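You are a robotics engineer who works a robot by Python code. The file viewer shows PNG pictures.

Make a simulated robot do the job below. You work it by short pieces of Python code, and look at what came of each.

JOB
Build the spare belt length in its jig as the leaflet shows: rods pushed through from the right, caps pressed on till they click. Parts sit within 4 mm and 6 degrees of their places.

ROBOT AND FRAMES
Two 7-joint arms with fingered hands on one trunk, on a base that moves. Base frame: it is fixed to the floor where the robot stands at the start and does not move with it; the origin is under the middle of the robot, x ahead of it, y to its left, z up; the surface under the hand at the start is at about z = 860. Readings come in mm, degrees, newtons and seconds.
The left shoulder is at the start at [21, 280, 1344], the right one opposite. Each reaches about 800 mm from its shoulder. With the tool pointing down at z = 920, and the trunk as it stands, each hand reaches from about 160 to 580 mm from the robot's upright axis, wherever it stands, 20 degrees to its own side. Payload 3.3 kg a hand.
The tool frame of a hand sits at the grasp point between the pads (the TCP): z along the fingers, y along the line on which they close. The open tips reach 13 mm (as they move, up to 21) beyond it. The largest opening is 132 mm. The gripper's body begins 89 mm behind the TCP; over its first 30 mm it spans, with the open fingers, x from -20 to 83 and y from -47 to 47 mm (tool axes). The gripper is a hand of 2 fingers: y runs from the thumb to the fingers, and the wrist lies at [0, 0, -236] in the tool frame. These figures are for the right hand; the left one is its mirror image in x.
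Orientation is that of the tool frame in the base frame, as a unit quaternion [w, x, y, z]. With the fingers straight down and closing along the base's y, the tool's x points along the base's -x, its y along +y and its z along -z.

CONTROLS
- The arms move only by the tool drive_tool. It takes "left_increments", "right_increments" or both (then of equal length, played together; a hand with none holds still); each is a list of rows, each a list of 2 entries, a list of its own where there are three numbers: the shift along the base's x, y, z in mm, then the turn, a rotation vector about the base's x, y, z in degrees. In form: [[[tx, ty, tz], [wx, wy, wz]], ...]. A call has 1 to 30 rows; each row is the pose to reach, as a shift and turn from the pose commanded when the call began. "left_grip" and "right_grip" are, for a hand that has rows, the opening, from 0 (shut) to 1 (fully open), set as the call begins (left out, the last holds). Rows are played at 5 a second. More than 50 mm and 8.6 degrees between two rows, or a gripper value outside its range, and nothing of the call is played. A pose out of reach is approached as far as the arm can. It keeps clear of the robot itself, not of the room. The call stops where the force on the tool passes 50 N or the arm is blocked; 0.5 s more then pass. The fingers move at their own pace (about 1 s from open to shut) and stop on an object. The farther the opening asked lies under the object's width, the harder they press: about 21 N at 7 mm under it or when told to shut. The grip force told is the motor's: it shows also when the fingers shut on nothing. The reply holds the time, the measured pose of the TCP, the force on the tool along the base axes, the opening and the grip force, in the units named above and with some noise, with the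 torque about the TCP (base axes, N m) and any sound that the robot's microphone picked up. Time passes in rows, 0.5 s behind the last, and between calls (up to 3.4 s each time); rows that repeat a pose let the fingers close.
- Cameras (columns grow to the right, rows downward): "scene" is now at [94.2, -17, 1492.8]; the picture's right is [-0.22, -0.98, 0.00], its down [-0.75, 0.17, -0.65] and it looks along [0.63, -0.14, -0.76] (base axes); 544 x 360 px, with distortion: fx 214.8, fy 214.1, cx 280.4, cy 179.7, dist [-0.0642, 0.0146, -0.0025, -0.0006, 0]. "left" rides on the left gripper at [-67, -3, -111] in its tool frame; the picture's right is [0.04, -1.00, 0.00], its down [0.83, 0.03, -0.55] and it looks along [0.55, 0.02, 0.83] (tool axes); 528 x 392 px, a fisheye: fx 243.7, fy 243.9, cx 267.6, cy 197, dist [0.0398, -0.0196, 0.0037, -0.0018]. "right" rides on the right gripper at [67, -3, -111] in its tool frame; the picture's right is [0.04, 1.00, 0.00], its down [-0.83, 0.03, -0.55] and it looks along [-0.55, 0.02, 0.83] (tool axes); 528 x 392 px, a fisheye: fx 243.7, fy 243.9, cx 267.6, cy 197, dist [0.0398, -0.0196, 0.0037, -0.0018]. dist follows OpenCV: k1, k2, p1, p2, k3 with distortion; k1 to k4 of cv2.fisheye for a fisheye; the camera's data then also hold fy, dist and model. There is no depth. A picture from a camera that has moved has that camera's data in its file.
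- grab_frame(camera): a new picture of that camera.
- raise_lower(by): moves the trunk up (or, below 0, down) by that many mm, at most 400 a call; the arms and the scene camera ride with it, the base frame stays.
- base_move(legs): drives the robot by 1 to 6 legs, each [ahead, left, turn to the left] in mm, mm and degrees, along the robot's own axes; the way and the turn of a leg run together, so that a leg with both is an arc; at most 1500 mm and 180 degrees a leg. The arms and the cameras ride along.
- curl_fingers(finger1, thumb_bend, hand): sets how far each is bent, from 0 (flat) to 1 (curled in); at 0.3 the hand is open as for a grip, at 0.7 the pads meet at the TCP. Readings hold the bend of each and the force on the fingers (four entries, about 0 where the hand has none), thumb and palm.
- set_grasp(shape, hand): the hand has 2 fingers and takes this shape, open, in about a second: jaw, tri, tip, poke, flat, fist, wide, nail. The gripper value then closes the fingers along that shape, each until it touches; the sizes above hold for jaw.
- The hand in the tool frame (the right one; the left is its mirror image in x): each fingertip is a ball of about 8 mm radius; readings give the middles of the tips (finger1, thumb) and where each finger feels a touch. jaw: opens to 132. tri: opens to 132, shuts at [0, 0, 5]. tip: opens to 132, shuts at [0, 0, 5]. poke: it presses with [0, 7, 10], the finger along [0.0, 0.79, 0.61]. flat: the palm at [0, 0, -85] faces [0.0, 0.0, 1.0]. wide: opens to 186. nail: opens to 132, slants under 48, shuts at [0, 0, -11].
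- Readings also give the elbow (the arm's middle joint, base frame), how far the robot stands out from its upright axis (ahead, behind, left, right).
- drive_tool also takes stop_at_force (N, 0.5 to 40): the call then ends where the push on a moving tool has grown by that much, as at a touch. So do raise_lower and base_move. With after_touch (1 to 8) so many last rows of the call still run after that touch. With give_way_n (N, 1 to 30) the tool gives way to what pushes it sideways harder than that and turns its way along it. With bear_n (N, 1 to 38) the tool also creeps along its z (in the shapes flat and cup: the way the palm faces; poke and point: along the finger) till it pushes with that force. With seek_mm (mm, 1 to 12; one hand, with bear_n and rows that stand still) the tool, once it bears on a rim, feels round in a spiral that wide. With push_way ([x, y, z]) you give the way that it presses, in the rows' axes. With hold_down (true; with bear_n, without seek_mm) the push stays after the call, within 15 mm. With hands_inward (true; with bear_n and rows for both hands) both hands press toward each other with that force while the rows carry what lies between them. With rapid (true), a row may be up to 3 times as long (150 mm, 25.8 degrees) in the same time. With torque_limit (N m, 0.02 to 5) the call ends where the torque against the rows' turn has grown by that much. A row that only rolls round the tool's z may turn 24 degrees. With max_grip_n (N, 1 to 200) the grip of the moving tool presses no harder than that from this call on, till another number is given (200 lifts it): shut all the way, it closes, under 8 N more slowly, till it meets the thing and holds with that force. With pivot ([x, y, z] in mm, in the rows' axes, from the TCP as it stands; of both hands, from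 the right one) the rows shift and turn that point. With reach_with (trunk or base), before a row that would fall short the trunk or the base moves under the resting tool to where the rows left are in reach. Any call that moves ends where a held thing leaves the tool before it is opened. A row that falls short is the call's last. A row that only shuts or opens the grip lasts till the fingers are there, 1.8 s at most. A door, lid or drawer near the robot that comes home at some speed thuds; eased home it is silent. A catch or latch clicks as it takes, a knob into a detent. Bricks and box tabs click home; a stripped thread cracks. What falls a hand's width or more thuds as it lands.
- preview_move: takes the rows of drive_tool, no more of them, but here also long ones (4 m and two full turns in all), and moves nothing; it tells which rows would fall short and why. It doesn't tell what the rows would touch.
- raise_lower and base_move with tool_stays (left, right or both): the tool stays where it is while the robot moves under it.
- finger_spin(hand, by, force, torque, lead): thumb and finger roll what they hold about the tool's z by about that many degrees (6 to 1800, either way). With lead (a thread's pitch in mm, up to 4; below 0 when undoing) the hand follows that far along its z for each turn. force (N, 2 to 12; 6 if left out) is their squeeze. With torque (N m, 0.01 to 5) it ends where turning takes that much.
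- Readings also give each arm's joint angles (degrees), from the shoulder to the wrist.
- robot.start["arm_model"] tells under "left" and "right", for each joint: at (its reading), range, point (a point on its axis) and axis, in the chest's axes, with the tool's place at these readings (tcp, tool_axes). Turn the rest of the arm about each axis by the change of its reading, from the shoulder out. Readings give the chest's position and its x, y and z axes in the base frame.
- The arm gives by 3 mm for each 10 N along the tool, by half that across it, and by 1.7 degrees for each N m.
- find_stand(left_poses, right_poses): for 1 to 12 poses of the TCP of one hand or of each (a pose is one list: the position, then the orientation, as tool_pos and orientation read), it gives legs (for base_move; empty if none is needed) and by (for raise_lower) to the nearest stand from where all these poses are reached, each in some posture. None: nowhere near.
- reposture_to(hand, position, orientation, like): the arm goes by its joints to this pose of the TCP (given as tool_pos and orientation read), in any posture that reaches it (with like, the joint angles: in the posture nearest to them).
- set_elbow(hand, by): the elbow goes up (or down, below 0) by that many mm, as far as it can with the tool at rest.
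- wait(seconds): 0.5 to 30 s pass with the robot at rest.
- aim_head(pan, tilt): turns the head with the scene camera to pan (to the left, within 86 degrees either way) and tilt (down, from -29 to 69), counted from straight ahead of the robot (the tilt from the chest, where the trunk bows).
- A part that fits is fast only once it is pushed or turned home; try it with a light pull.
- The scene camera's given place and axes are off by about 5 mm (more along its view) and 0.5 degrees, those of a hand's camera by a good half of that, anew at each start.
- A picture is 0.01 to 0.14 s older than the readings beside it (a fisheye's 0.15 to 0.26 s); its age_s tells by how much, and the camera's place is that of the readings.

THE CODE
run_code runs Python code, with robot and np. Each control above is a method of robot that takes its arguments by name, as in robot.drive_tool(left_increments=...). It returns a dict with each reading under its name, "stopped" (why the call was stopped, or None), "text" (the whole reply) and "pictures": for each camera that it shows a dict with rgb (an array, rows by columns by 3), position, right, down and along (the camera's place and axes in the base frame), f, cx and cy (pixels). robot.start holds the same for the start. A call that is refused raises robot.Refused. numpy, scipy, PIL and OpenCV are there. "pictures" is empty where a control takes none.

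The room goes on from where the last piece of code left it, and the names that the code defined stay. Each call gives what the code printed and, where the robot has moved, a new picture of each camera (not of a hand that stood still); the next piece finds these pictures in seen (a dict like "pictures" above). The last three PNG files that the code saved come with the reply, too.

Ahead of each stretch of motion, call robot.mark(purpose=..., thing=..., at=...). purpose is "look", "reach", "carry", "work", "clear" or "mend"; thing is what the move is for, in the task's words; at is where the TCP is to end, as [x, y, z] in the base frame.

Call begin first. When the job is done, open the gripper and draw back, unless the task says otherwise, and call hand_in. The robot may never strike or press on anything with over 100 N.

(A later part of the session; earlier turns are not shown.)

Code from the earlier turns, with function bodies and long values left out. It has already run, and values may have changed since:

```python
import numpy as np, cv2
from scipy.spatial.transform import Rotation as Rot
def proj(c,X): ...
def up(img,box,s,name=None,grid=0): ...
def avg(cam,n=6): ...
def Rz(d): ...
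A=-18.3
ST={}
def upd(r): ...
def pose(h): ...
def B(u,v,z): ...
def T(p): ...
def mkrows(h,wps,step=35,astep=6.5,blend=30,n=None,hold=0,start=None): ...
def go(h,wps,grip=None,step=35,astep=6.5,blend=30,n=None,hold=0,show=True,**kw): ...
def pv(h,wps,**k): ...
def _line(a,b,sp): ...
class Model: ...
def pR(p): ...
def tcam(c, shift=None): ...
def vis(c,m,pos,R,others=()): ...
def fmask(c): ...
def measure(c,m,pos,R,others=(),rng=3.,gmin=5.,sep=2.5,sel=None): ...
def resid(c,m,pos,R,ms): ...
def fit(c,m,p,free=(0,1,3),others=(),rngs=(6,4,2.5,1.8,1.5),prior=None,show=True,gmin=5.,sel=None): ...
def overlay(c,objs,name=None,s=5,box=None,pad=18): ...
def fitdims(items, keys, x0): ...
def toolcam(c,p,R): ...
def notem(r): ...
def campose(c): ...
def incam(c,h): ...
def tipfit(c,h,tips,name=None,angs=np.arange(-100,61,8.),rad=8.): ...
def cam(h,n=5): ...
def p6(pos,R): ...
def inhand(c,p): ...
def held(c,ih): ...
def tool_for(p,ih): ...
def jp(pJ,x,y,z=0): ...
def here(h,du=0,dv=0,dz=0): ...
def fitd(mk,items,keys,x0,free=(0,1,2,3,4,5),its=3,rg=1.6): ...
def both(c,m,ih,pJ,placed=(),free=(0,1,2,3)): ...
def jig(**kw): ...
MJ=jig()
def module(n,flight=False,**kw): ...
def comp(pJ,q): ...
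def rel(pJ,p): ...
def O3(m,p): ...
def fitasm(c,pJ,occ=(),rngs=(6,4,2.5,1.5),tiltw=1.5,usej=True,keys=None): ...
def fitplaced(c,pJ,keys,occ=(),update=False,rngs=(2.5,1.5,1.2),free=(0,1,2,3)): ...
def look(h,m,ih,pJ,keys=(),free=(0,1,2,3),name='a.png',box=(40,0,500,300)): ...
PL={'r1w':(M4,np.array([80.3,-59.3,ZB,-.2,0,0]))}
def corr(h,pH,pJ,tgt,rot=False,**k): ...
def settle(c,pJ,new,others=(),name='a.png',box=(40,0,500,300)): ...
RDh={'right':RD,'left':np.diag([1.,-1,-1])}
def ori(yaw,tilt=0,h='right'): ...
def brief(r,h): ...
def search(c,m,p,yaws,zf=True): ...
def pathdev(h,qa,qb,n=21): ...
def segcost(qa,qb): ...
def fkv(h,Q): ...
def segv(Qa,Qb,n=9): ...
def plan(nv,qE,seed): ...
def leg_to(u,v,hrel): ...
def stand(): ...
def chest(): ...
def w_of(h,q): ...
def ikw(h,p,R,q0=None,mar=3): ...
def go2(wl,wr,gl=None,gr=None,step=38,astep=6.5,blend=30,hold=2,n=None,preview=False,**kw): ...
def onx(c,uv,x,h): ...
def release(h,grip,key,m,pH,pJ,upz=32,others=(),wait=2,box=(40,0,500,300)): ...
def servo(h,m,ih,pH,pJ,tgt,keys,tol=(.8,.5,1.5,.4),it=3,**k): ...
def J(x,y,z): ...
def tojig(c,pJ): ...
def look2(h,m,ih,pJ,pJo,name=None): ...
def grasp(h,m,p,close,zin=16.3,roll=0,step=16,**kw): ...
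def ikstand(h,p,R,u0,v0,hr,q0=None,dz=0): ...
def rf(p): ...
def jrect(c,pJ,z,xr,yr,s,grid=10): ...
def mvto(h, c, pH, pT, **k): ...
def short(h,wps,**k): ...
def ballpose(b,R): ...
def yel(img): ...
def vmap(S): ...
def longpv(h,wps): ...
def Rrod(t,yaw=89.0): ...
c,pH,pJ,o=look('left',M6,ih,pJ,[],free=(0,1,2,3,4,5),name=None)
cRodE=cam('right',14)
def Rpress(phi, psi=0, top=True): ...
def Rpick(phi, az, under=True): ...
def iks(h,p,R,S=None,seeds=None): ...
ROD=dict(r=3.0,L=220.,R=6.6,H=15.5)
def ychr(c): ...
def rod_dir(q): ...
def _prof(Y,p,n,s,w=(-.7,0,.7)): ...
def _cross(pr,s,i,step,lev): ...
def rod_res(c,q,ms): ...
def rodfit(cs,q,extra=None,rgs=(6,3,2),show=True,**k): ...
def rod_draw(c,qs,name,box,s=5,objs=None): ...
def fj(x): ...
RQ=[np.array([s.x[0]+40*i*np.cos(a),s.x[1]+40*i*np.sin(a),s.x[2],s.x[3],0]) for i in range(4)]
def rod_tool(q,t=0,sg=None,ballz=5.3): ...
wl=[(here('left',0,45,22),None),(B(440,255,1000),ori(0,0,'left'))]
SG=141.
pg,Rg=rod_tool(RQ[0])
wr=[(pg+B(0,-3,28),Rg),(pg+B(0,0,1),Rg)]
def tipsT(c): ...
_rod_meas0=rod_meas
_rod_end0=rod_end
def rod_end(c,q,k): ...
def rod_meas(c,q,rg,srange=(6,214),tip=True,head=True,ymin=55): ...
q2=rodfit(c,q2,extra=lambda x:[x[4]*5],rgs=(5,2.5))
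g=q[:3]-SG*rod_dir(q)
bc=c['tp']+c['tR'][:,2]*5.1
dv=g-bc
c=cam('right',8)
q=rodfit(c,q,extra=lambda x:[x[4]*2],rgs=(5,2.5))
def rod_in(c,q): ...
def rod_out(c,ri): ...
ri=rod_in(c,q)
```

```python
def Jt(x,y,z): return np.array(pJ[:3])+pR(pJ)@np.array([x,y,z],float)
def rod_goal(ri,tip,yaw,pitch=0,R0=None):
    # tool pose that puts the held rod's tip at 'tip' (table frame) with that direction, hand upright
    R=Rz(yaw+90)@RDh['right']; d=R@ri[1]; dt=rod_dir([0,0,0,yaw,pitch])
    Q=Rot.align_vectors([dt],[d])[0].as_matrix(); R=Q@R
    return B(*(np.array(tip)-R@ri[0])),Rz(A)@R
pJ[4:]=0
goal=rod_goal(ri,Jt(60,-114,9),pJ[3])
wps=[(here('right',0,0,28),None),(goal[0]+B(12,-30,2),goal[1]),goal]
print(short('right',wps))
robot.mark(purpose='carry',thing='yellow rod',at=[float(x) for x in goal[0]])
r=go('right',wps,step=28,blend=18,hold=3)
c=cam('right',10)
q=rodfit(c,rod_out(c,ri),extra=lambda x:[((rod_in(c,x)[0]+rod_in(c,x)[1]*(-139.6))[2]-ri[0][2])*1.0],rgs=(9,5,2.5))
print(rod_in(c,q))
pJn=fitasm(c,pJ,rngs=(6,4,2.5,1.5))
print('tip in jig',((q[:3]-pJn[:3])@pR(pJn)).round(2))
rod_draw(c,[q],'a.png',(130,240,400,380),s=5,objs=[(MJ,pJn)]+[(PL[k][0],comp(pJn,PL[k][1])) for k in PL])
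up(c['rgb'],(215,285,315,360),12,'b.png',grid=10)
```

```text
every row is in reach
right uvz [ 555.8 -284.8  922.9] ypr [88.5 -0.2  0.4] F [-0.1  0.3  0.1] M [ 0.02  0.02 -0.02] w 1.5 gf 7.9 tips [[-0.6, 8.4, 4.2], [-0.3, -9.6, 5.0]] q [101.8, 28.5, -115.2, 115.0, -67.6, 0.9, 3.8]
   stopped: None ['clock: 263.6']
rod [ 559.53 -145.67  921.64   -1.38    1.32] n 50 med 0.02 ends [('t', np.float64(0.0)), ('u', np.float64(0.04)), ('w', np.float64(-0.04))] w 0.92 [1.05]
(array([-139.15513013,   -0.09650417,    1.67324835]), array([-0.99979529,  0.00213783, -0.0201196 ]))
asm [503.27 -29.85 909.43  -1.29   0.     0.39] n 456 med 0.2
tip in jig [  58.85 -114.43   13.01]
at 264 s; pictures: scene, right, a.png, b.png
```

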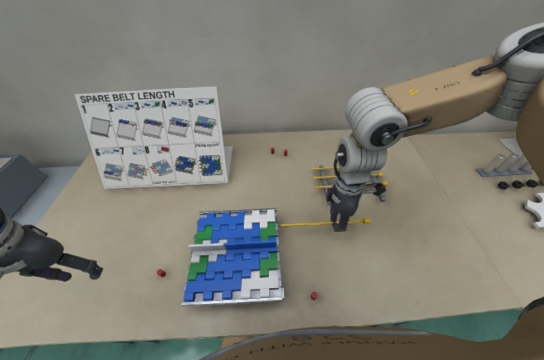

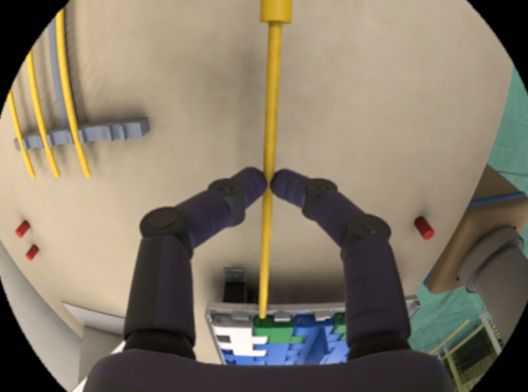

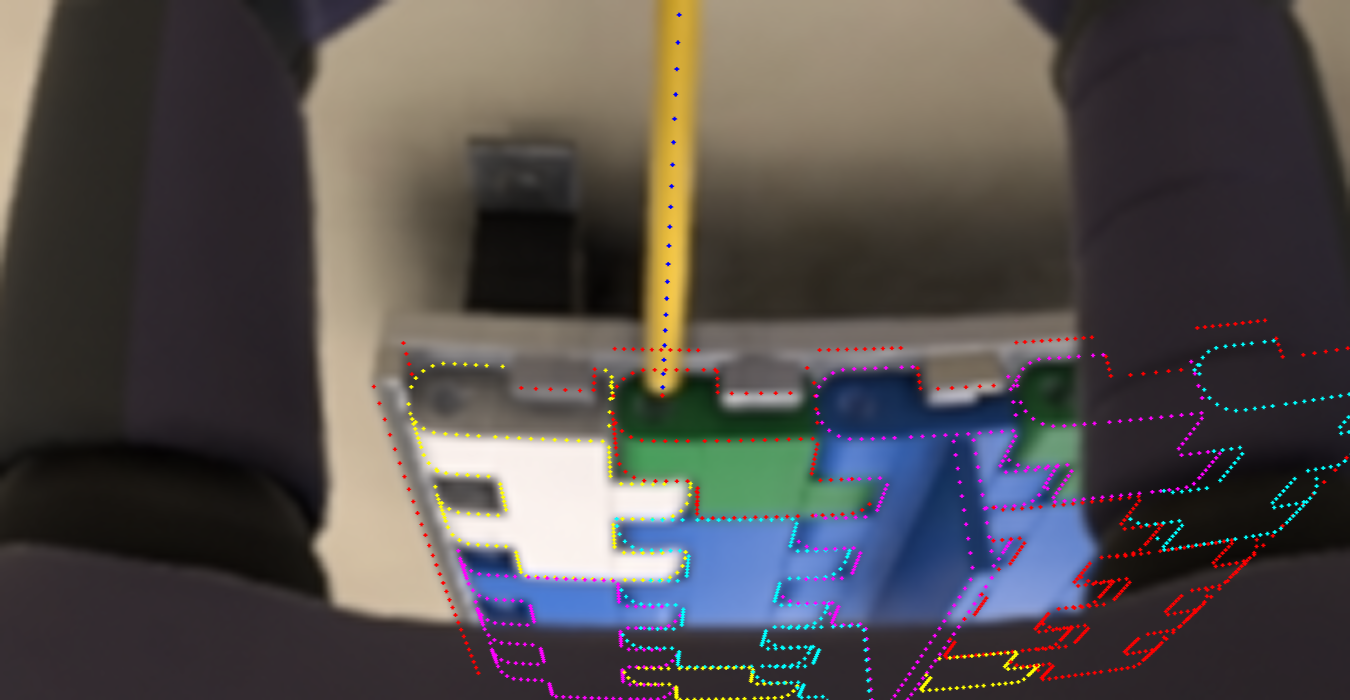

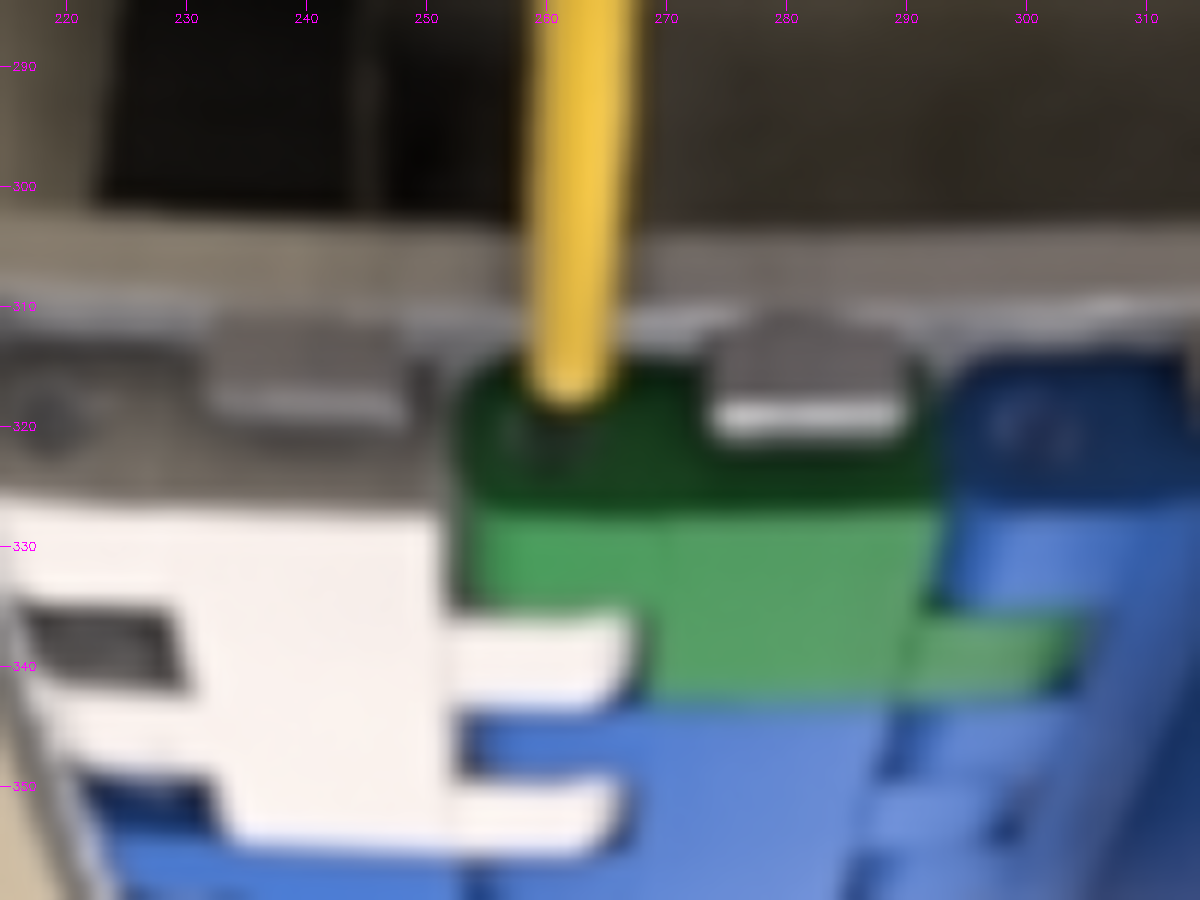

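```python
def injig(c,pJ):
    d={k:v for k,v in c.items()}; R=pR(pJ)
    d['position']=(np.asarray(c['position'])-pJ[:3])@R
    for k in ('right','down','along'): d[k]=np.asarray(c[k])@R
    if 'tp' in c: d['tp']=(c['tp']-pJ[:3])@R; d['tR']=R.T@c['tR']
    return d
pJ=pJn
cs=tcam(avg('scene',16)); pJs=fitasm(cs,np.array([pJ[0]-5,pJ[1],pJ[2],pJ[3],0,0]),rngs=(4,2.5,1.5,1.2))
cj=injig(c,pJ); sj=injig(cs,pJs)
qj=rod_out(cj,rod_in(c,q)); print(qj.round(2))
q1=rodfit([cj,sj],qj,rgs=(2.5,2),ymin=35)
print(rod_in(cj,q1), (rod_in(cj,q1)[0]-139.6*rod_in(cj,q1)[1]).round(2))
rod_draw(sj,[qj,q1],'a.png',(255,200,385,250),s=10,objs=[(MJ,np.zeros(6))]+[PL[k] for k in PL])
print(proj(cj,[60.3,-99.8,9]),proj(cj,[20.5,-100,9]),proj(cj,[100.2,-98.8,9]))
```

```text
asm [497.49 -30.43 907.63  -1.05  -0.3    0.11] n 901 med 0.21
[  58.85 -114.43   13.01   -0.09    0.93]
rod [  58.81 -114.87   13.25   -0.09    1.68] n 49 med 0.03 ends [('t', np.float64(-0.1)), ('u', np.float64(0.11)), ('w', np.float64(0.0))] w 0.94 [1.08]
rod [  58.81 -114.87   13.25   -0.09    1.68] n 49 med 0.08 ends [('t', np.float64(-0.82)), ('h', np.float64(0.27))] w 1.6 [1.04 1.12 1.11]
(array([-138.71817061,   -0.05179468,    1.43119377]), array([-0.99944491,  0.00213999, -0.03324593])) [ 0.8  -0.35  6.07]
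[260.28519008 320.44672964] [301.07687213 320.14219507] [219.45330532 319.13229533]
at 264 s; pictures: a.png
```

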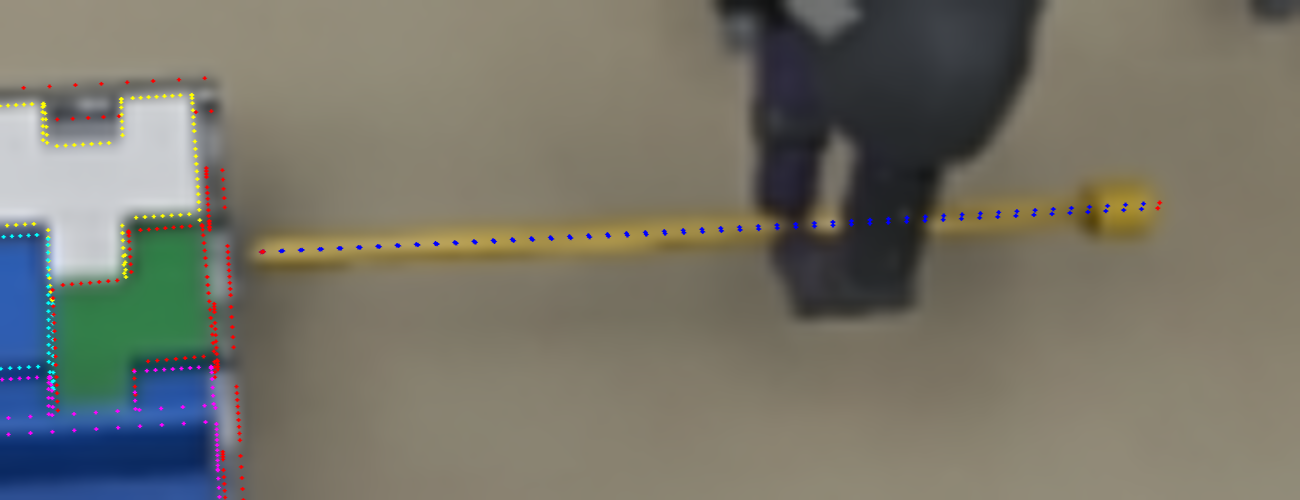

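```python
def rod_move(cj,qj,tip,yaw=0.,pitch=0.,**k):
    # cj: right camera in the jig frame; move the held rod from qj to the given pose (jig frame)
    d0=rod_dir(qj); d1=rod_dir([0,0,0,yaw,pitch]); Q=Rot.align_vectors([d1],[d0])[0].as_matrix()
    t=np.array(tip,float)+Q@(cj['tp']-np.array(qj[:3])); W=Rz(A)@pR(pJ); p0,R0=pose('right')
    print('cmd',(t-cj['tp']).round(2),'rot',np.degrees(Rot.from_matrix(Q).as_rotvec()).round(2))
    return p0+W@(t-cj['tp']), W@Q@W.T@R0
def rod_look(ri,gz=5.4,scene=True,draw=True,n=8,srange=(6,214),tip=True):
    global pJ
    c=cam('right',n); pJ=fitasm(c,pJ,rngs=(4,2.5,1.5)); cj=injig(c,pJ); cs_=[cj]
    def ex(x):
        p,d=rod_in(cj,x); return [(p[2]-p[0]/d[0]*d[2]-gz)*.6]
    q=rodfit(cs_,rod_out(cj,ri),extra=ex,rgs=(6,3,2),srange=srange,tip=tip)
    ri=rod_in(cj,q); print('inhand',ri[0].round(2),ri[1].round(3))
    if draw:
        uv=proj(cj,q[:3]); box=(int(uv[0])-60,int(uv[1])-45,int(uv[0])+60,int(uv[1])+35)
        rod_draw(cj,[q],'a.png',box,s=9,objs=[(MJ,np.zeros(6))]+[PL[k] for k in PL])
    return cj,q,ri
qj=np.array([58.83,-114.6,13.1,-0.09,1.3]); ri=rod_in(cj,qj)
g=rod_move(cj,qj,[60.2,-104,9])
r=go('right',[g],n=3,hold=3)
cj,qj,ri=rod_look(ri)
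```

```text
cmd [ 1.59 10.68 -0.95] rot [-1.3   0.    0.09]
right uvz [ 557.6 -274.6  922.7] ypr [88.7  1.3  0.2] F [ 0.1 -0.1  0.3] M [ 0.02  0.02 -0.01] w 1.7 gf 7.4 tips [[-0.6, 8.4, 4.2], [0.2, -8.5, 4.1]] q [101.4, 24.7, -114.9, 112.7, -68.7, 1.5, 5.4]
   stopped: None ['clock: 265.1']
asm [502.66 -31.19 910.41  -1.16   0.07   0.18] n 409 med 0.2
rod [  60.33 -103.34    8.1    -0.05    0.16] n 49 med 0.03 ends [('t', np.float64(0.0)), ('u', np.float64(0.1)), ('w', np.float64(-0.1))] w 0.94 [1.07]
inhand [-138.95   -0.06    1.51] [-1.     0.002 -0.028]
at 265 s; pictures: scene, right, a.png
```

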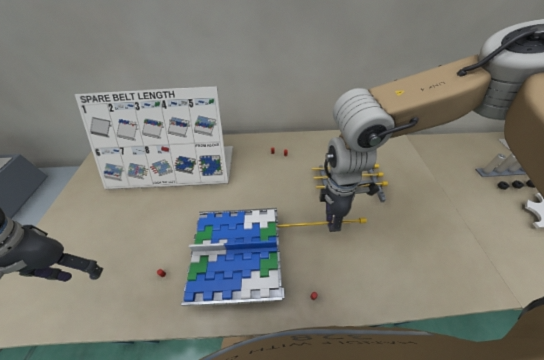

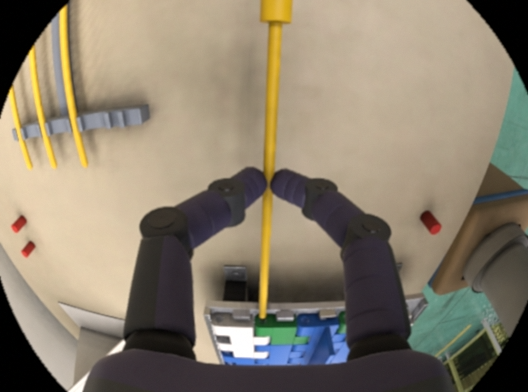

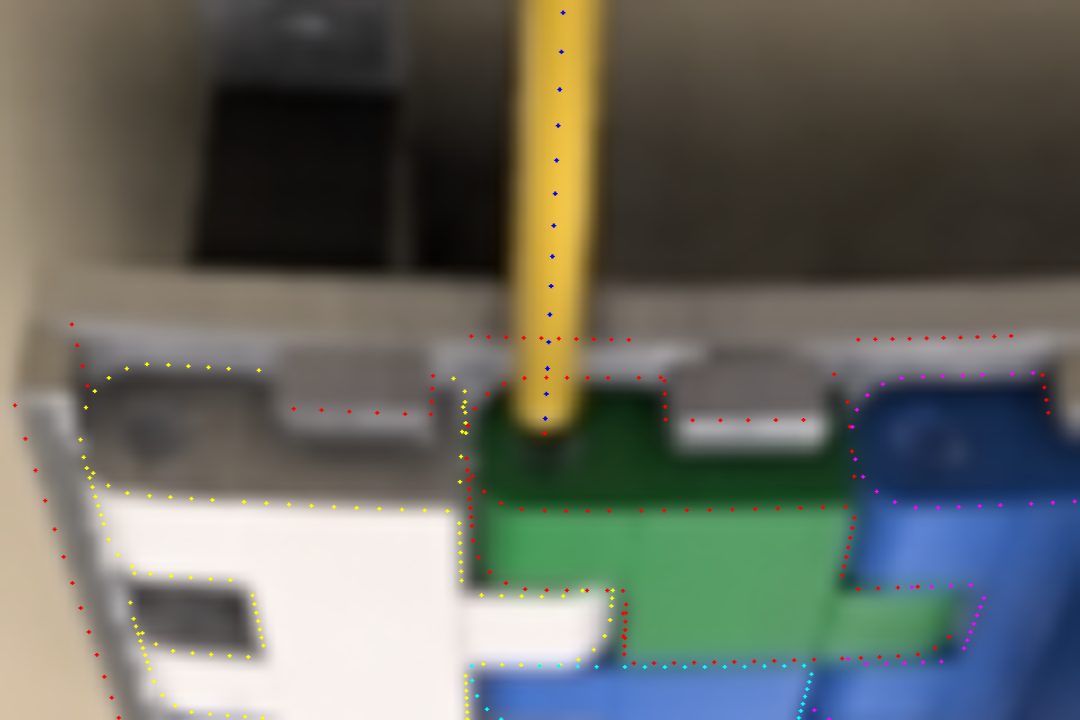

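```python
def Jv(x,y,z): return Rz(A)@pR([0,0,0,pJ[3],0,0])@np.array([x,y,z],float)
def push_rows(pts,hold=2):
    rows=[[[float(a) for a in Jv(*p)],[0,0,0]] for p in pts]; return rows+[rows[-1]]*hold
dy=-118-cj['tp'][1]; print(dy)
ys=np.r_[2,6,np.linspace(14,dy,9)]
pts=[(-0.2-0.2*min(y/40,1),y,0.7) for y in ys]
robot.mark(purpose='work',thing='yellow rod',at=[float(x) for x in pose('right')[0]+Jv(*pts[-1])])
r=upd(robot.drive_tool(right_increments=push_rows(pts),stop_at_force=5)); brief(r,'right'); print(T(ST['right_mean force']) if 'right_mean force' in r else None)
c=cam('right',8); pJ=fitasm(c,np.array(pJ),rngs=(6,4,2.5,1.5)); cj=injig(c,pJ); print(cj['tp'].round(2))
up(c['rgb'],(100,0,440,360),2.8,'a.png')
```

```text
124.21069495339222
right uvz [ 561.  -150.2  922.7] ypr [88.5  1.3  0.2] F [-0.1 -0.6  1.2] M [-0.01 -0.    0.03] w 3.3 gf 8.4 tips [[0.2, 8.8, 4.7], [0.1, -7.8, 3.6]] q [98.4, 1.6, -110.4, 91.6, -70.7, 7.4, 9.0]
   stopped: None ['clock: 271.4']
[-0.05516626 -0.5975422   1.19      ]
asm [504.55 -32.48 909.83  -1.1   -0.32  -0.36] n 755 med 0.27
[  58.81 -116.73   11.81]
at 271 s; pictures: scene, right, a.png
```

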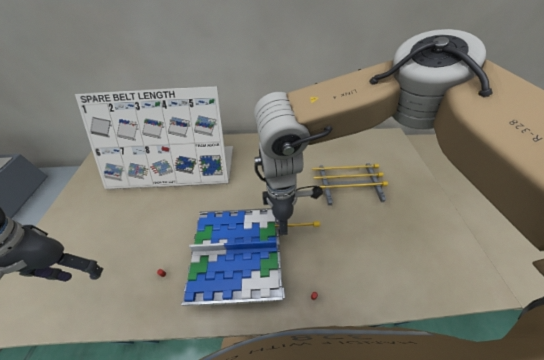

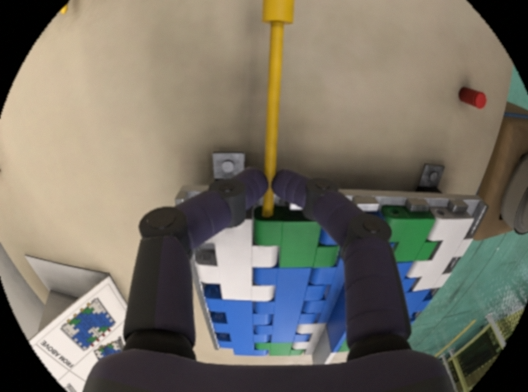

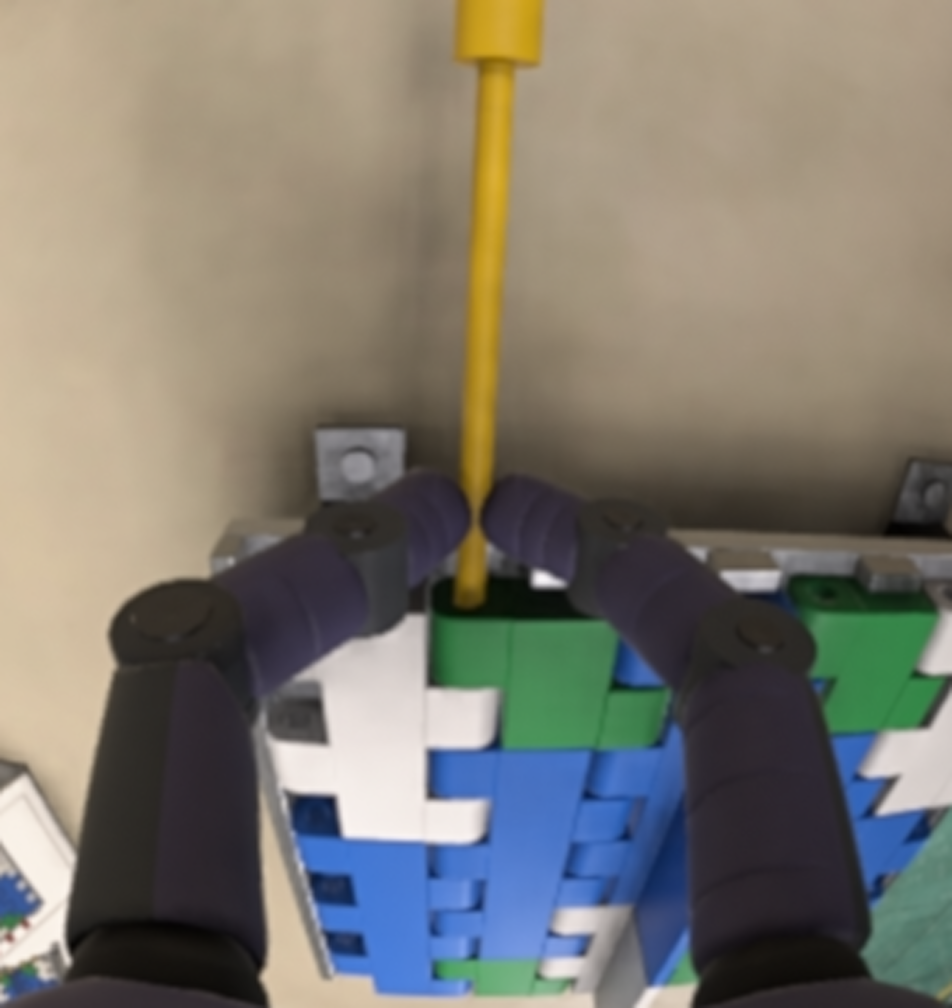

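```python
tp=cj['tp']
robot.mark(purpose='reach',thing='yellow rod',at=[float(x) for x in pose('right')[0]+Jv(59.8-tp[0],-228-tp[1],13.3-tp[2])])
dx,dy,dz=59.8-tp[0],-228-tp[1],13.3-tp[2]
pts=[(dx*.5,0,dz*.5),(dx,-12,dz),(dx,-42,dz),(dx,-74,dz),(dx,-100,dz),(dx,dy,dz)]
r=upd(robot.drive_tool(right_increments=push_rows(pts,2),right_grip=0.21)); brief(r,'right')
c=cam('right',8); pJ=fitasm(c,np.array(pJ),rngs=(6,4,2.5,1.5)); cj=injig(c,pJ); print(cj['tp'].round(2))
q=rodfit(cj,[60,22,8.5,0,0],extra=lambda x:[(x[2]-9.5)*.5,(x[0]-59.5)*.3,(x[4]-.4)*1.],rgs=(6,3,2),srange=(130,214),tip=False)
print('head end',(q[:3]-236*rod_dir(q)).round(2))
rod_draw(cj,[q],'a.png',(150,130,390,370),s=4,objs=[(MJ,np.zeros(6))]+[PL[k] for k in PL])
```

```text
right uvz [ 560.3 -263.   921.6] ypr [88.5  1.3  0.2] F [-0.1  0.1 -0.1] M [0.01 0.   0.01] w 28.1 gf 0.0 tips [[0.5, 22.0, 4.6], [0.8, -22.7, 4.2]] q [100.7, 23.0, -113.7, 111.0, -69.5, 1.8, 5.6]
   stopped: None ['clock: 274.0']
asm [504.72 -30.33 908.49  -1.63  -0.15   0.  ] n 454 med 0.27
[  62.23 -230.95   12.96]
rod [58.77 27.8   9.06  0.8   2.37] n 20 med 0.03 ends [('h', np.float64(0.22)), ('u', np.float64(0.04)), ('w', np.float64(0.17))] w 1.07 [0.98 0.98 0.97]
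head end [  62.06 -207.97   -0.7 ]
at 274 s; pictures: scene, right, a.png
```

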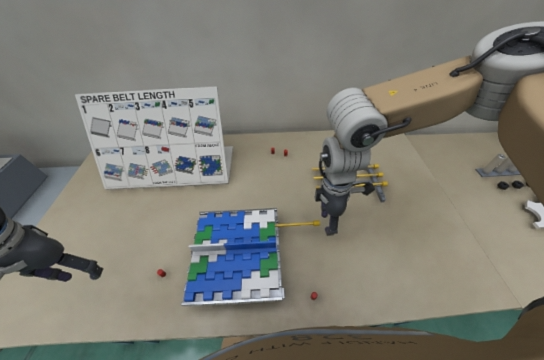

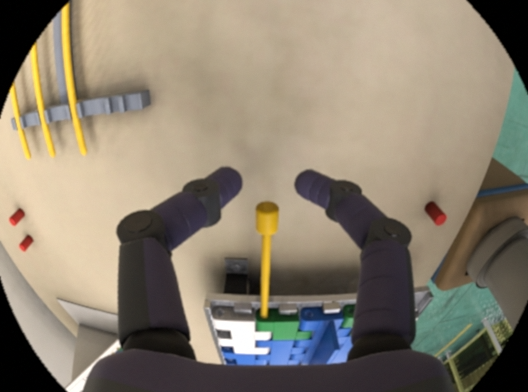

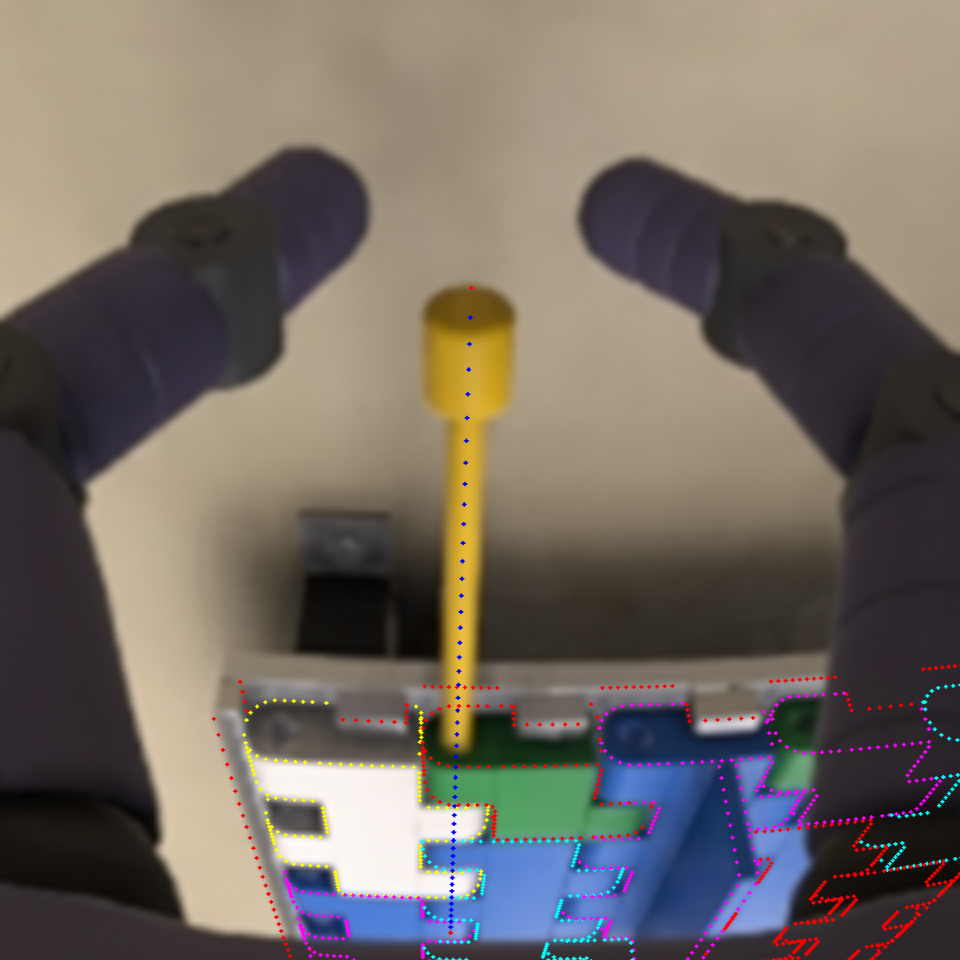

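```python
cs=tcam(avg('scene',16)); pJs=fitasm(cs,pJs,rngs=(2.5,1.5,1.2)); sj=injig(cs,pJs)
q2=rodfit([cj,sj],[60,22,8.5,0,0],rgs=(4,2.5,2),srange=(130,214),tip=False,ymin=35)
print('head end',(q2[:3]-236*rod_dir(q2)).round(2),'at belt side',(q2[:3]-(q2[1]+100)*rod_dir(q2)).round(2))
o=fitplaced(sj,np.zeros(6),list(PL),free=(0,1,3))
rod_draw(sj,[q2],'a.png',(175,195,345,315),s=8,objs=[(MJ,np.zeros(6))]+[PL[k] for k in PL])
cl=cam('left',10); pJl=fitasm(cl,pJ,rngs=(4,2.5,1.5)); lj=injig(cl,pJl)
up(cl['rgb'],(0,90,150,310),5,'b.png')
```

```text
asm [497.49 -30.11 908.02  -0.91  -0.52   0.08] n 902 med 0.22
rod [58.67 22.46 12.86  0.89  1.78] n 22 med 0.02 ends [('h', np.float64(2.12)), ('u', np.float64(0.07)), ('w', np.float64(0.18))] w 1.03 [0.94 0.94 0.93]
rod [58.67 22.46 12.86  0.89  1.78] n 25 med 0.02 ends [('h', np.float64(-0.78))] w 1.59 [0.92 1.01 1.02]
head end [  62.33 -213.39    5.51] at belt side [ 60.57 -99.93   9.04]
   r1w [ 80.49 -59.08   1.    -0.01   0.     0.  ] n 60
   r1b [79.16 39.82  1.    0.31  0.    0.  ] n 83
   r2b [41.58  0.14  1.   -1.    0.    0.  ] n 89
   r2gr [ 40.7  -78.82   1.     1.62   0.     0.  ] n 26
   r2gl [42.71 79.71  1.    5.66  0.    0.  ] n 22
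   r3b [ -4.49 -39.44   1.     0.53   0.     0.  ] n 79
   r3w [ 0.7  59.45  1.   -0.27  0.    0.  ] n 55
   r4b [-37.57   0.58   1.     1.68   0.     0.  ] n 73
   r4gl [-39.07  79.81   1.    -1.95   0.     0.  ] n 38
   r4gr [-36.78 -80.43   1.     0.05   0.     0.  ] n 23
   r5w [-81.25 -59.26   1.    -0.43   0.     0.  ] n 104
   r5b [-80.53  40.16   1.    -0.25   0.     0.  ] n 127
asm [503.93 -28.73 907.5   -1.26  -0.14   0.51] n 963 med 0.23
at 274 s; pictures: a.png, b.png
```

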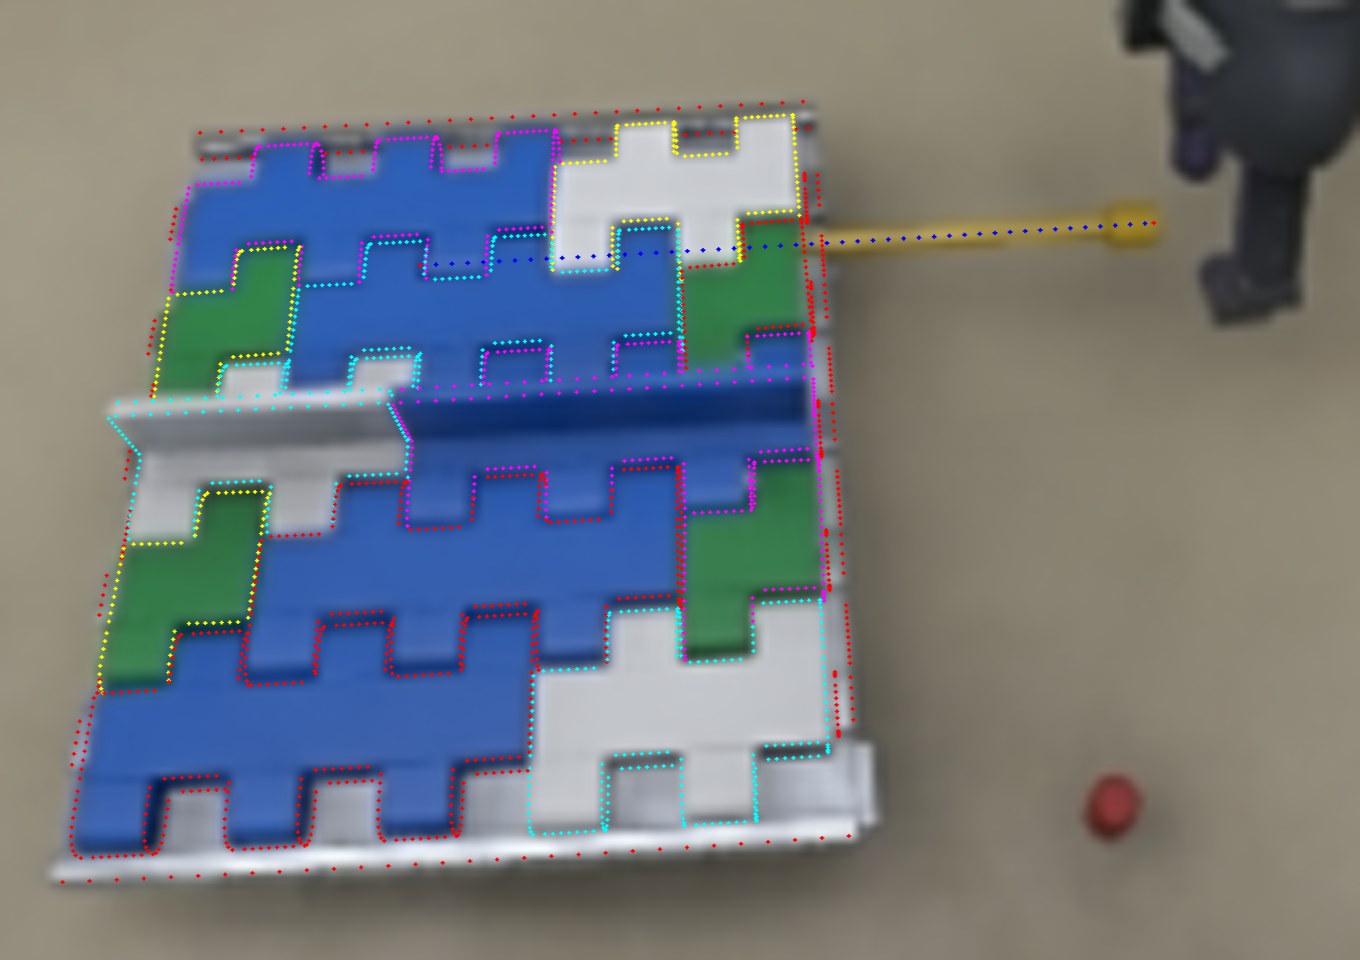

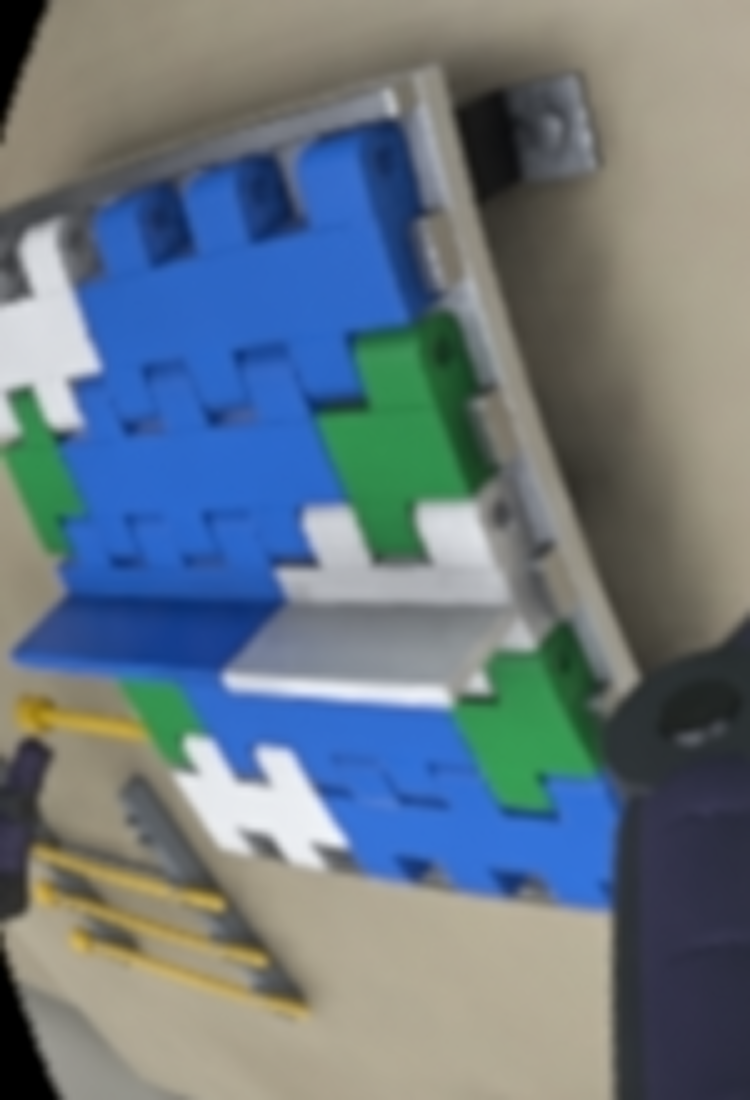

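```python
pJ[3]=-1.25; pJ[4:]=0
ys=np.r_[0,5,np.linspace(16,111,8)]
pts=[(-1.0*y/107,y,-0.7+1.0*y/107) for y in ys]
robot.mark(purpose='work',thing='yellow rod',at=[float(x) for x in pose('right')[0]+Jv(-1,107,0)])
r=upd(robot.drive_tool(right_increments=push_rows(pts,1),right_grip=0.0,stop_at_force=6,max_grip_n=12)); brief(r,'right')
c=cam('right',8); pJ=fitasm(c,np.array(pJ),rngs=(6,4,2.5,1.5)); cj=injig(c,pJ); print(cj['tp'].round(2))
up(c['rgb'],(170,130,400,370),4,'a.png')
cl=cam('left',10); up(cl['rgb'],(30,150,180,310),6,'b.png')
```

```text
right uvz [ 560.7 -153.1  923.7] ypr [88.5  1.4  0.3] F [-0.6 -3.5 -0.3] M [-0.01 -0.01  0.02] w 0.0 gf 6.7 tips [[-0.3, 4.7, 5.5], [-0.5, -7.1, 5.4]] q [98.6, 1.6, -111.1, 91.7, -70.2, 7.6, 9.1]
   stopped: None ['clock: 280.4']
asm [503.7  -32.29 910.31  -0.94  -0.3   -0.41] n 761 med 0.27
[  59.07 -119.92   12.22]
at 280 s; pictures: scene, right, a.png, b.png
```

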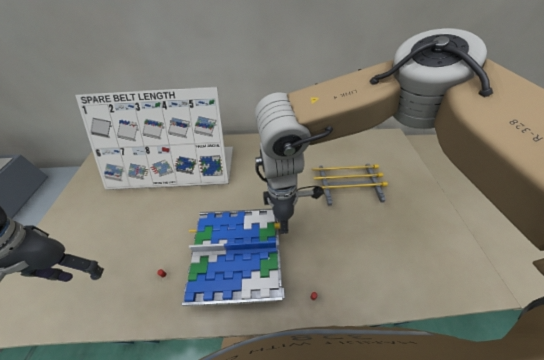

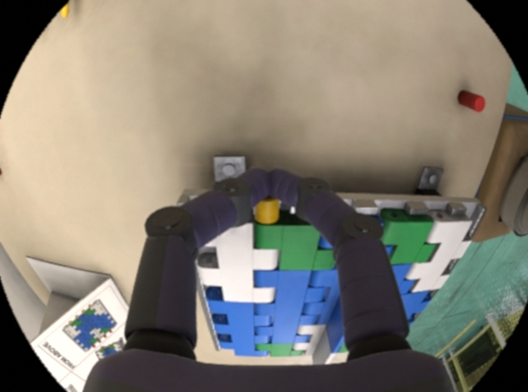

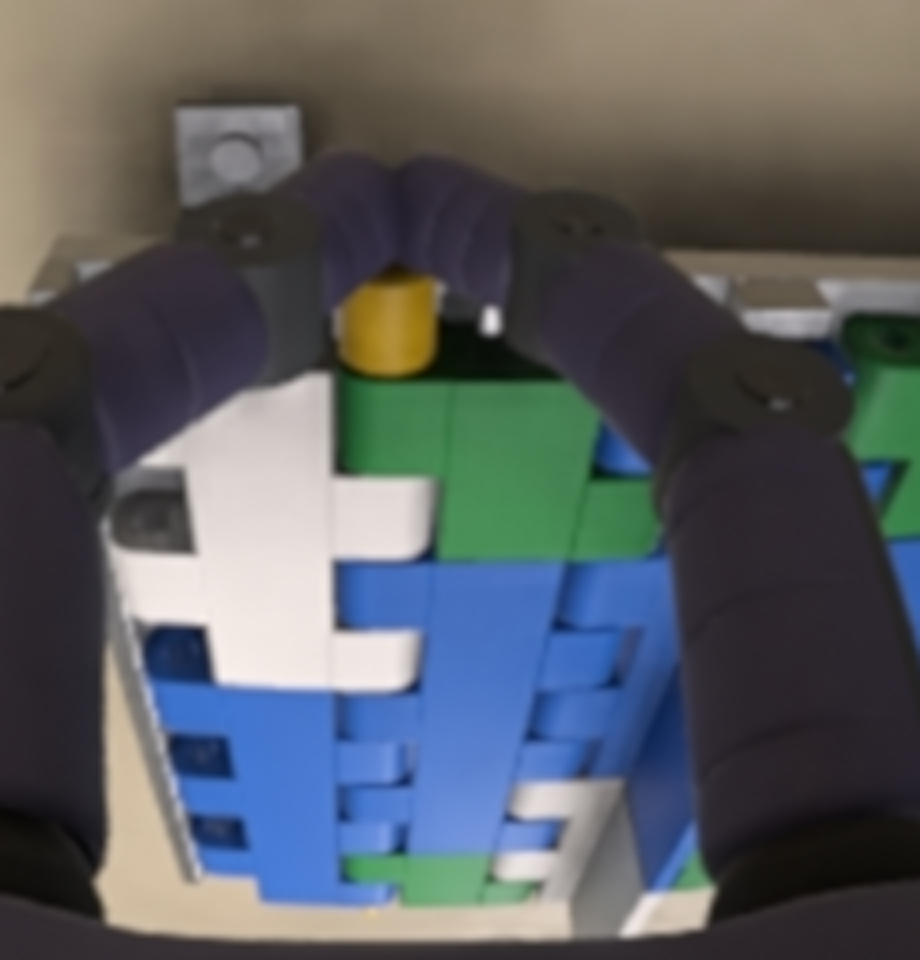

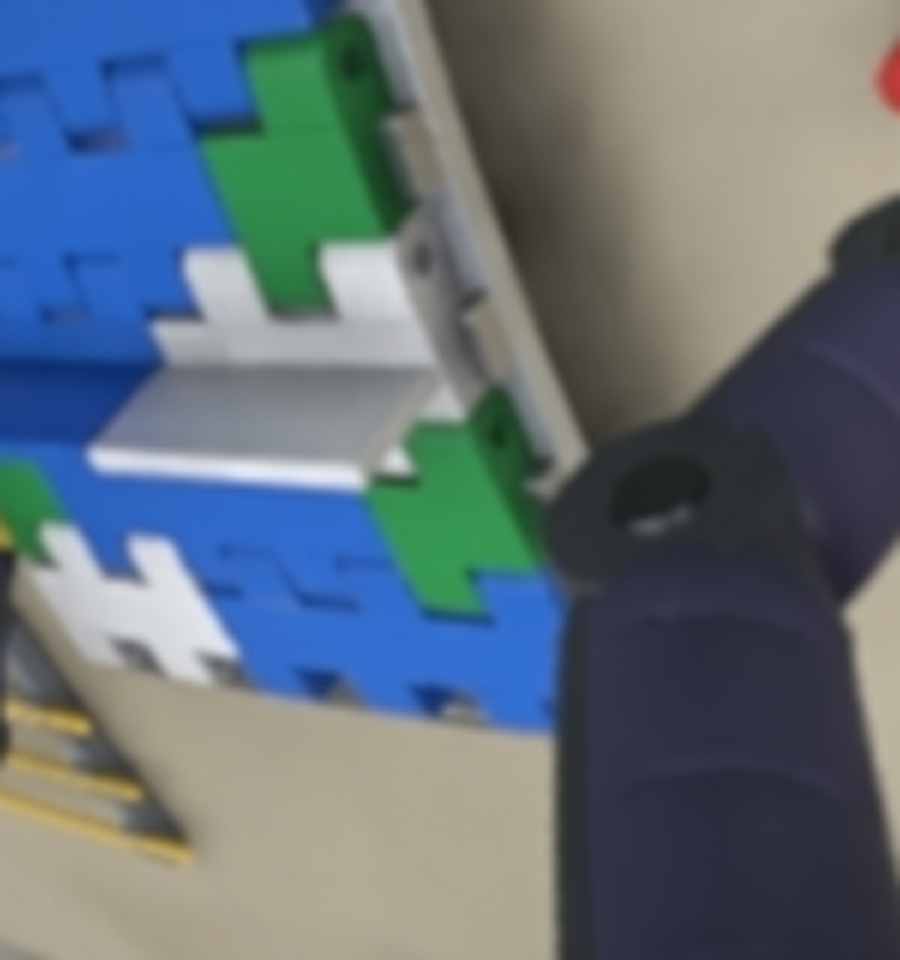

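```python
SG=143.5; JY=-1.3
def rod_reach(i,t=0):
    pg,Rg=rod_tool(RQ[i],t)
    robot.mark(purpose='reach',thing='yellow rod',at=[float(x) for x in pg])
    wps=[(here('right',2,-22,3),None),(pg+B(-25,40,42),Rg),(pg+B(-1,0,24),None),(pg+B(0,0,1),None)]
    t_=short('right',wps); print(t_); assert t_.startswith('every')
    go('right',wps,grip=0.17,step=36,blend=20,hold=3)
    c=cam('right',8); q=rodfit(c,RQ[i],extra=lambda x:[x[4]*5,(x[2]-880)*.1],rgs=(9,5,2.5))
    g=q[:3]-SG*rod_dir(q); bc=c['tp']+c['tR'][:,2]*5.1; print('to go',(g-bc).round(2))
    rod_draw(c,[q],'a.png',(130,0,400,392),s=2.2)
    return c,q,g-bc
def rod_close(c,q,dv):
    go('right',[(here('right',*dv),None)],grip=0.0,n=1,hold=4,max_grip_n=8)
    c=cam('right',8); q=rodfit(c,q,extra=lambda x:[x[4]*2],rgs=(5,2.5)); ri=rod_in(c,q); print('inhand',ri[0].round(2),ri[1].round(3),'touch',ST.get('right_touch'))
    return ri
def rod_carry(ri,hx,gap=10):
    global pJ
    pJ=np.array([503.6,-30.5,909.3,JY,0,0.]); goal=rod_goal(ri,Jt(hx,-100-gap,9),JY)
    wps=[(here('right',0,0,28),None),(goal[0]+B(12,-30,2),goal[1]),goal]
    t_=short('right',wps); print(t_); assert t_.startswith('every')
    robot.mark(purpose='carry',thing='yellow rod',at=[float(x) for x in goal[0]])
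    go('right',wps,step=30,blend=18,hold=3)
    return rod_look(ri,gz=float(ri[0][2])+.5)
c,q,dv=rod_reach(1)
if np.abs(dv).max()<4:
    ri=rod_close(c,q,dv)
```

```text
every row is in reach
right uvz [ 705.  -411.4  886.8] ypr [89.1 -0.2 -0.1] F [-0.   0.1 -0.2] M [0.02 0.05 0.02] w 24.2 gf 0.1 tips [[0.4, 18.6, 5.1], [-0.6, -19.8, 3.8]] q [95.9, 31.6, -124.6, 67.5, -61.4, 15.7, -42.6]
   stopped: None ['clock: 283.9']
rod [ 706.05 -269.69  881.11   -1.31   -0.  ] n 56 med 0.04 ends [('t', np.float64(-0.0)), ('u', np.float64(-0.58)), ('w', np.float64(0.6))] w 0.96 [1.08 1.08]
to go [-2.29 -1.74 -0.59]
right uvz [ 703.7 -413.5  886.7] ypr [89.1 -0.2 -0.1] F [-0.1 -0.1  0. ] M [ 0.01  0.03 -0.02] w 3.6 gf 8.0 tips [[-0.6, 7.8, 4.8], [0.0, -10.1, 4.4]] q [95.9, 32.1, -124.5, 68.4, -61.3, 15.2, -42.4]
   stopped: None ['clock: 285.4']
rod [ 706.95 -271.14  880.75   -1.24    0.  ] n 52 med 0.04 ends [('t', np.float64(-0.0)), ('u', np.float64(-0.4)), ('w', np.float64(0.4))] w 0.98 [1.07 1.08]
inhand [-142.32   -0.95    6.41] [-1.    -0.006  0.003] touch [[0.6, 2.5, 6.5], [-0.6, -3.0, 6.2]]
at 285 s; pictures: scene, right, a.png
```

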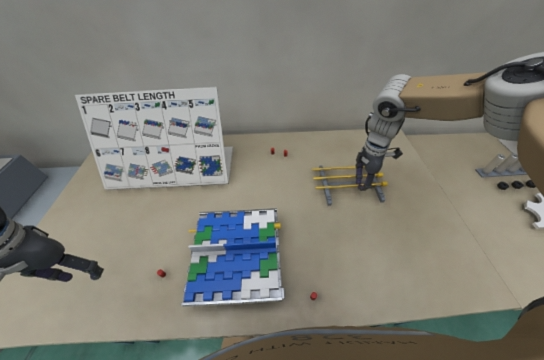

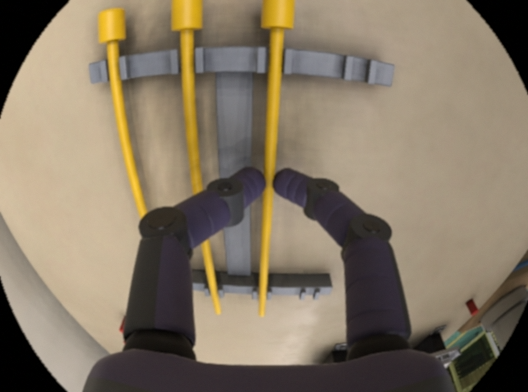

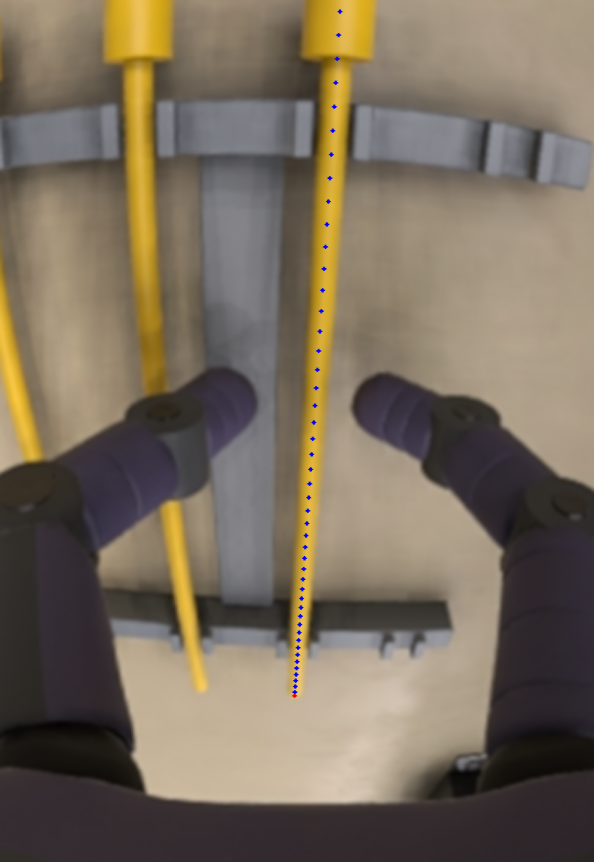

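```python
def gripz(ri): return float(ri[0][2]-ri[0][0]/ri[1][0]*ri[1][2])
def rod_carry(ri,hx,gap=10):
    global pJ,GZ
    GZ=(gripz(ri)+6.0)/2
    pJ=np.array([503.6,-30.5,909.3,JY,0,0.]); goal=rod_goal(ri,Jt(hx,-100-gap,9),JY)
    wps=[(here('right',0,0,28),None),(goal[0]+B(12,-30,2),goal[1]),goal]
    t_=short('right',wps); print(t_); assert t_.startswith('every')
    robot.mark(purpose='carry',thing='yellow rod',at=[float(x) for x in goal[0]])
    go('right',wps,step=30,blend=18,hold=3)
    return rod_look(ri,gz=GZ)
PL['r2gr']=(PL['r2gr'][0],np.array([39.9,-79.3,1,0.8,0,0]))
cj,qj,ri=rod_carry(ri,20.3)
cs=tcam(avg('scene',12)); pJs=fitasm(cs,pJs,rngs=(2.5,1.5,1.2)); sj=injig(cs,pJs)
q1=rodfit([cj,sj],qj,rgs=(2.5,2),ymin=35)
print(proj(cj,[20.5,-100,9])); up(cj['rgb'],(215,285,315,360),12,'b.png',grid=10)
```

```text
every row is in reach
right uvz [ 517.2 -282.8  924.4] ypr [89.1 -0.1  0.1] F [-0.2 -0.1 -0.1] M [0.03 0.01 0.03] w 2.6 gf 7.6 tips [[-0.6, 7.8, 4.8], [-0.6, -8.3, 3.8]] q [98.8, 28.6, -111.9, 124.3, -71.0, -4.1, 12.3]
   stopped: None ['clock: 288.7']
asm [505.12 -30.29 910.05  -1.37  -0.57   0.17] n 510 med 0.2
rod [  17.4  -109.97    8.46    0.47   -0.19] n 51 med 0.03 ends [('t', np.float64(0.0)), ('u', np.float64(0.02)), ('w', np.float64(-0.02))] w 0.92 [1.05 1.06]
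inhand [-142.18   -0.38    6.2 ] [-1.     0.     0.002]
asm [497.49 -30.02 907.88  -0.84  -0.6    0.03] n 891 med 0.23
rod [  17.45 -110.12    8.62    0.44    0.17] n 52 med 0.03 ends [('t', np.float64(0.05)), ('u', np.float64(0.01)), ('w', np.float64(-0.02))] w 0.92 [1.06 1.07]
rod [  17.45 -110.12    8.62    0.44    0.17] n 47 med 0.08 ends [('t', np.float64(-0.17)), ('h', np.float64(-0.26))] w 1.6 [0.98 1.09 1.09]
[258.20993909 319.59260581]
at 289 s; pictures: scene, right, a.png, b.png
```

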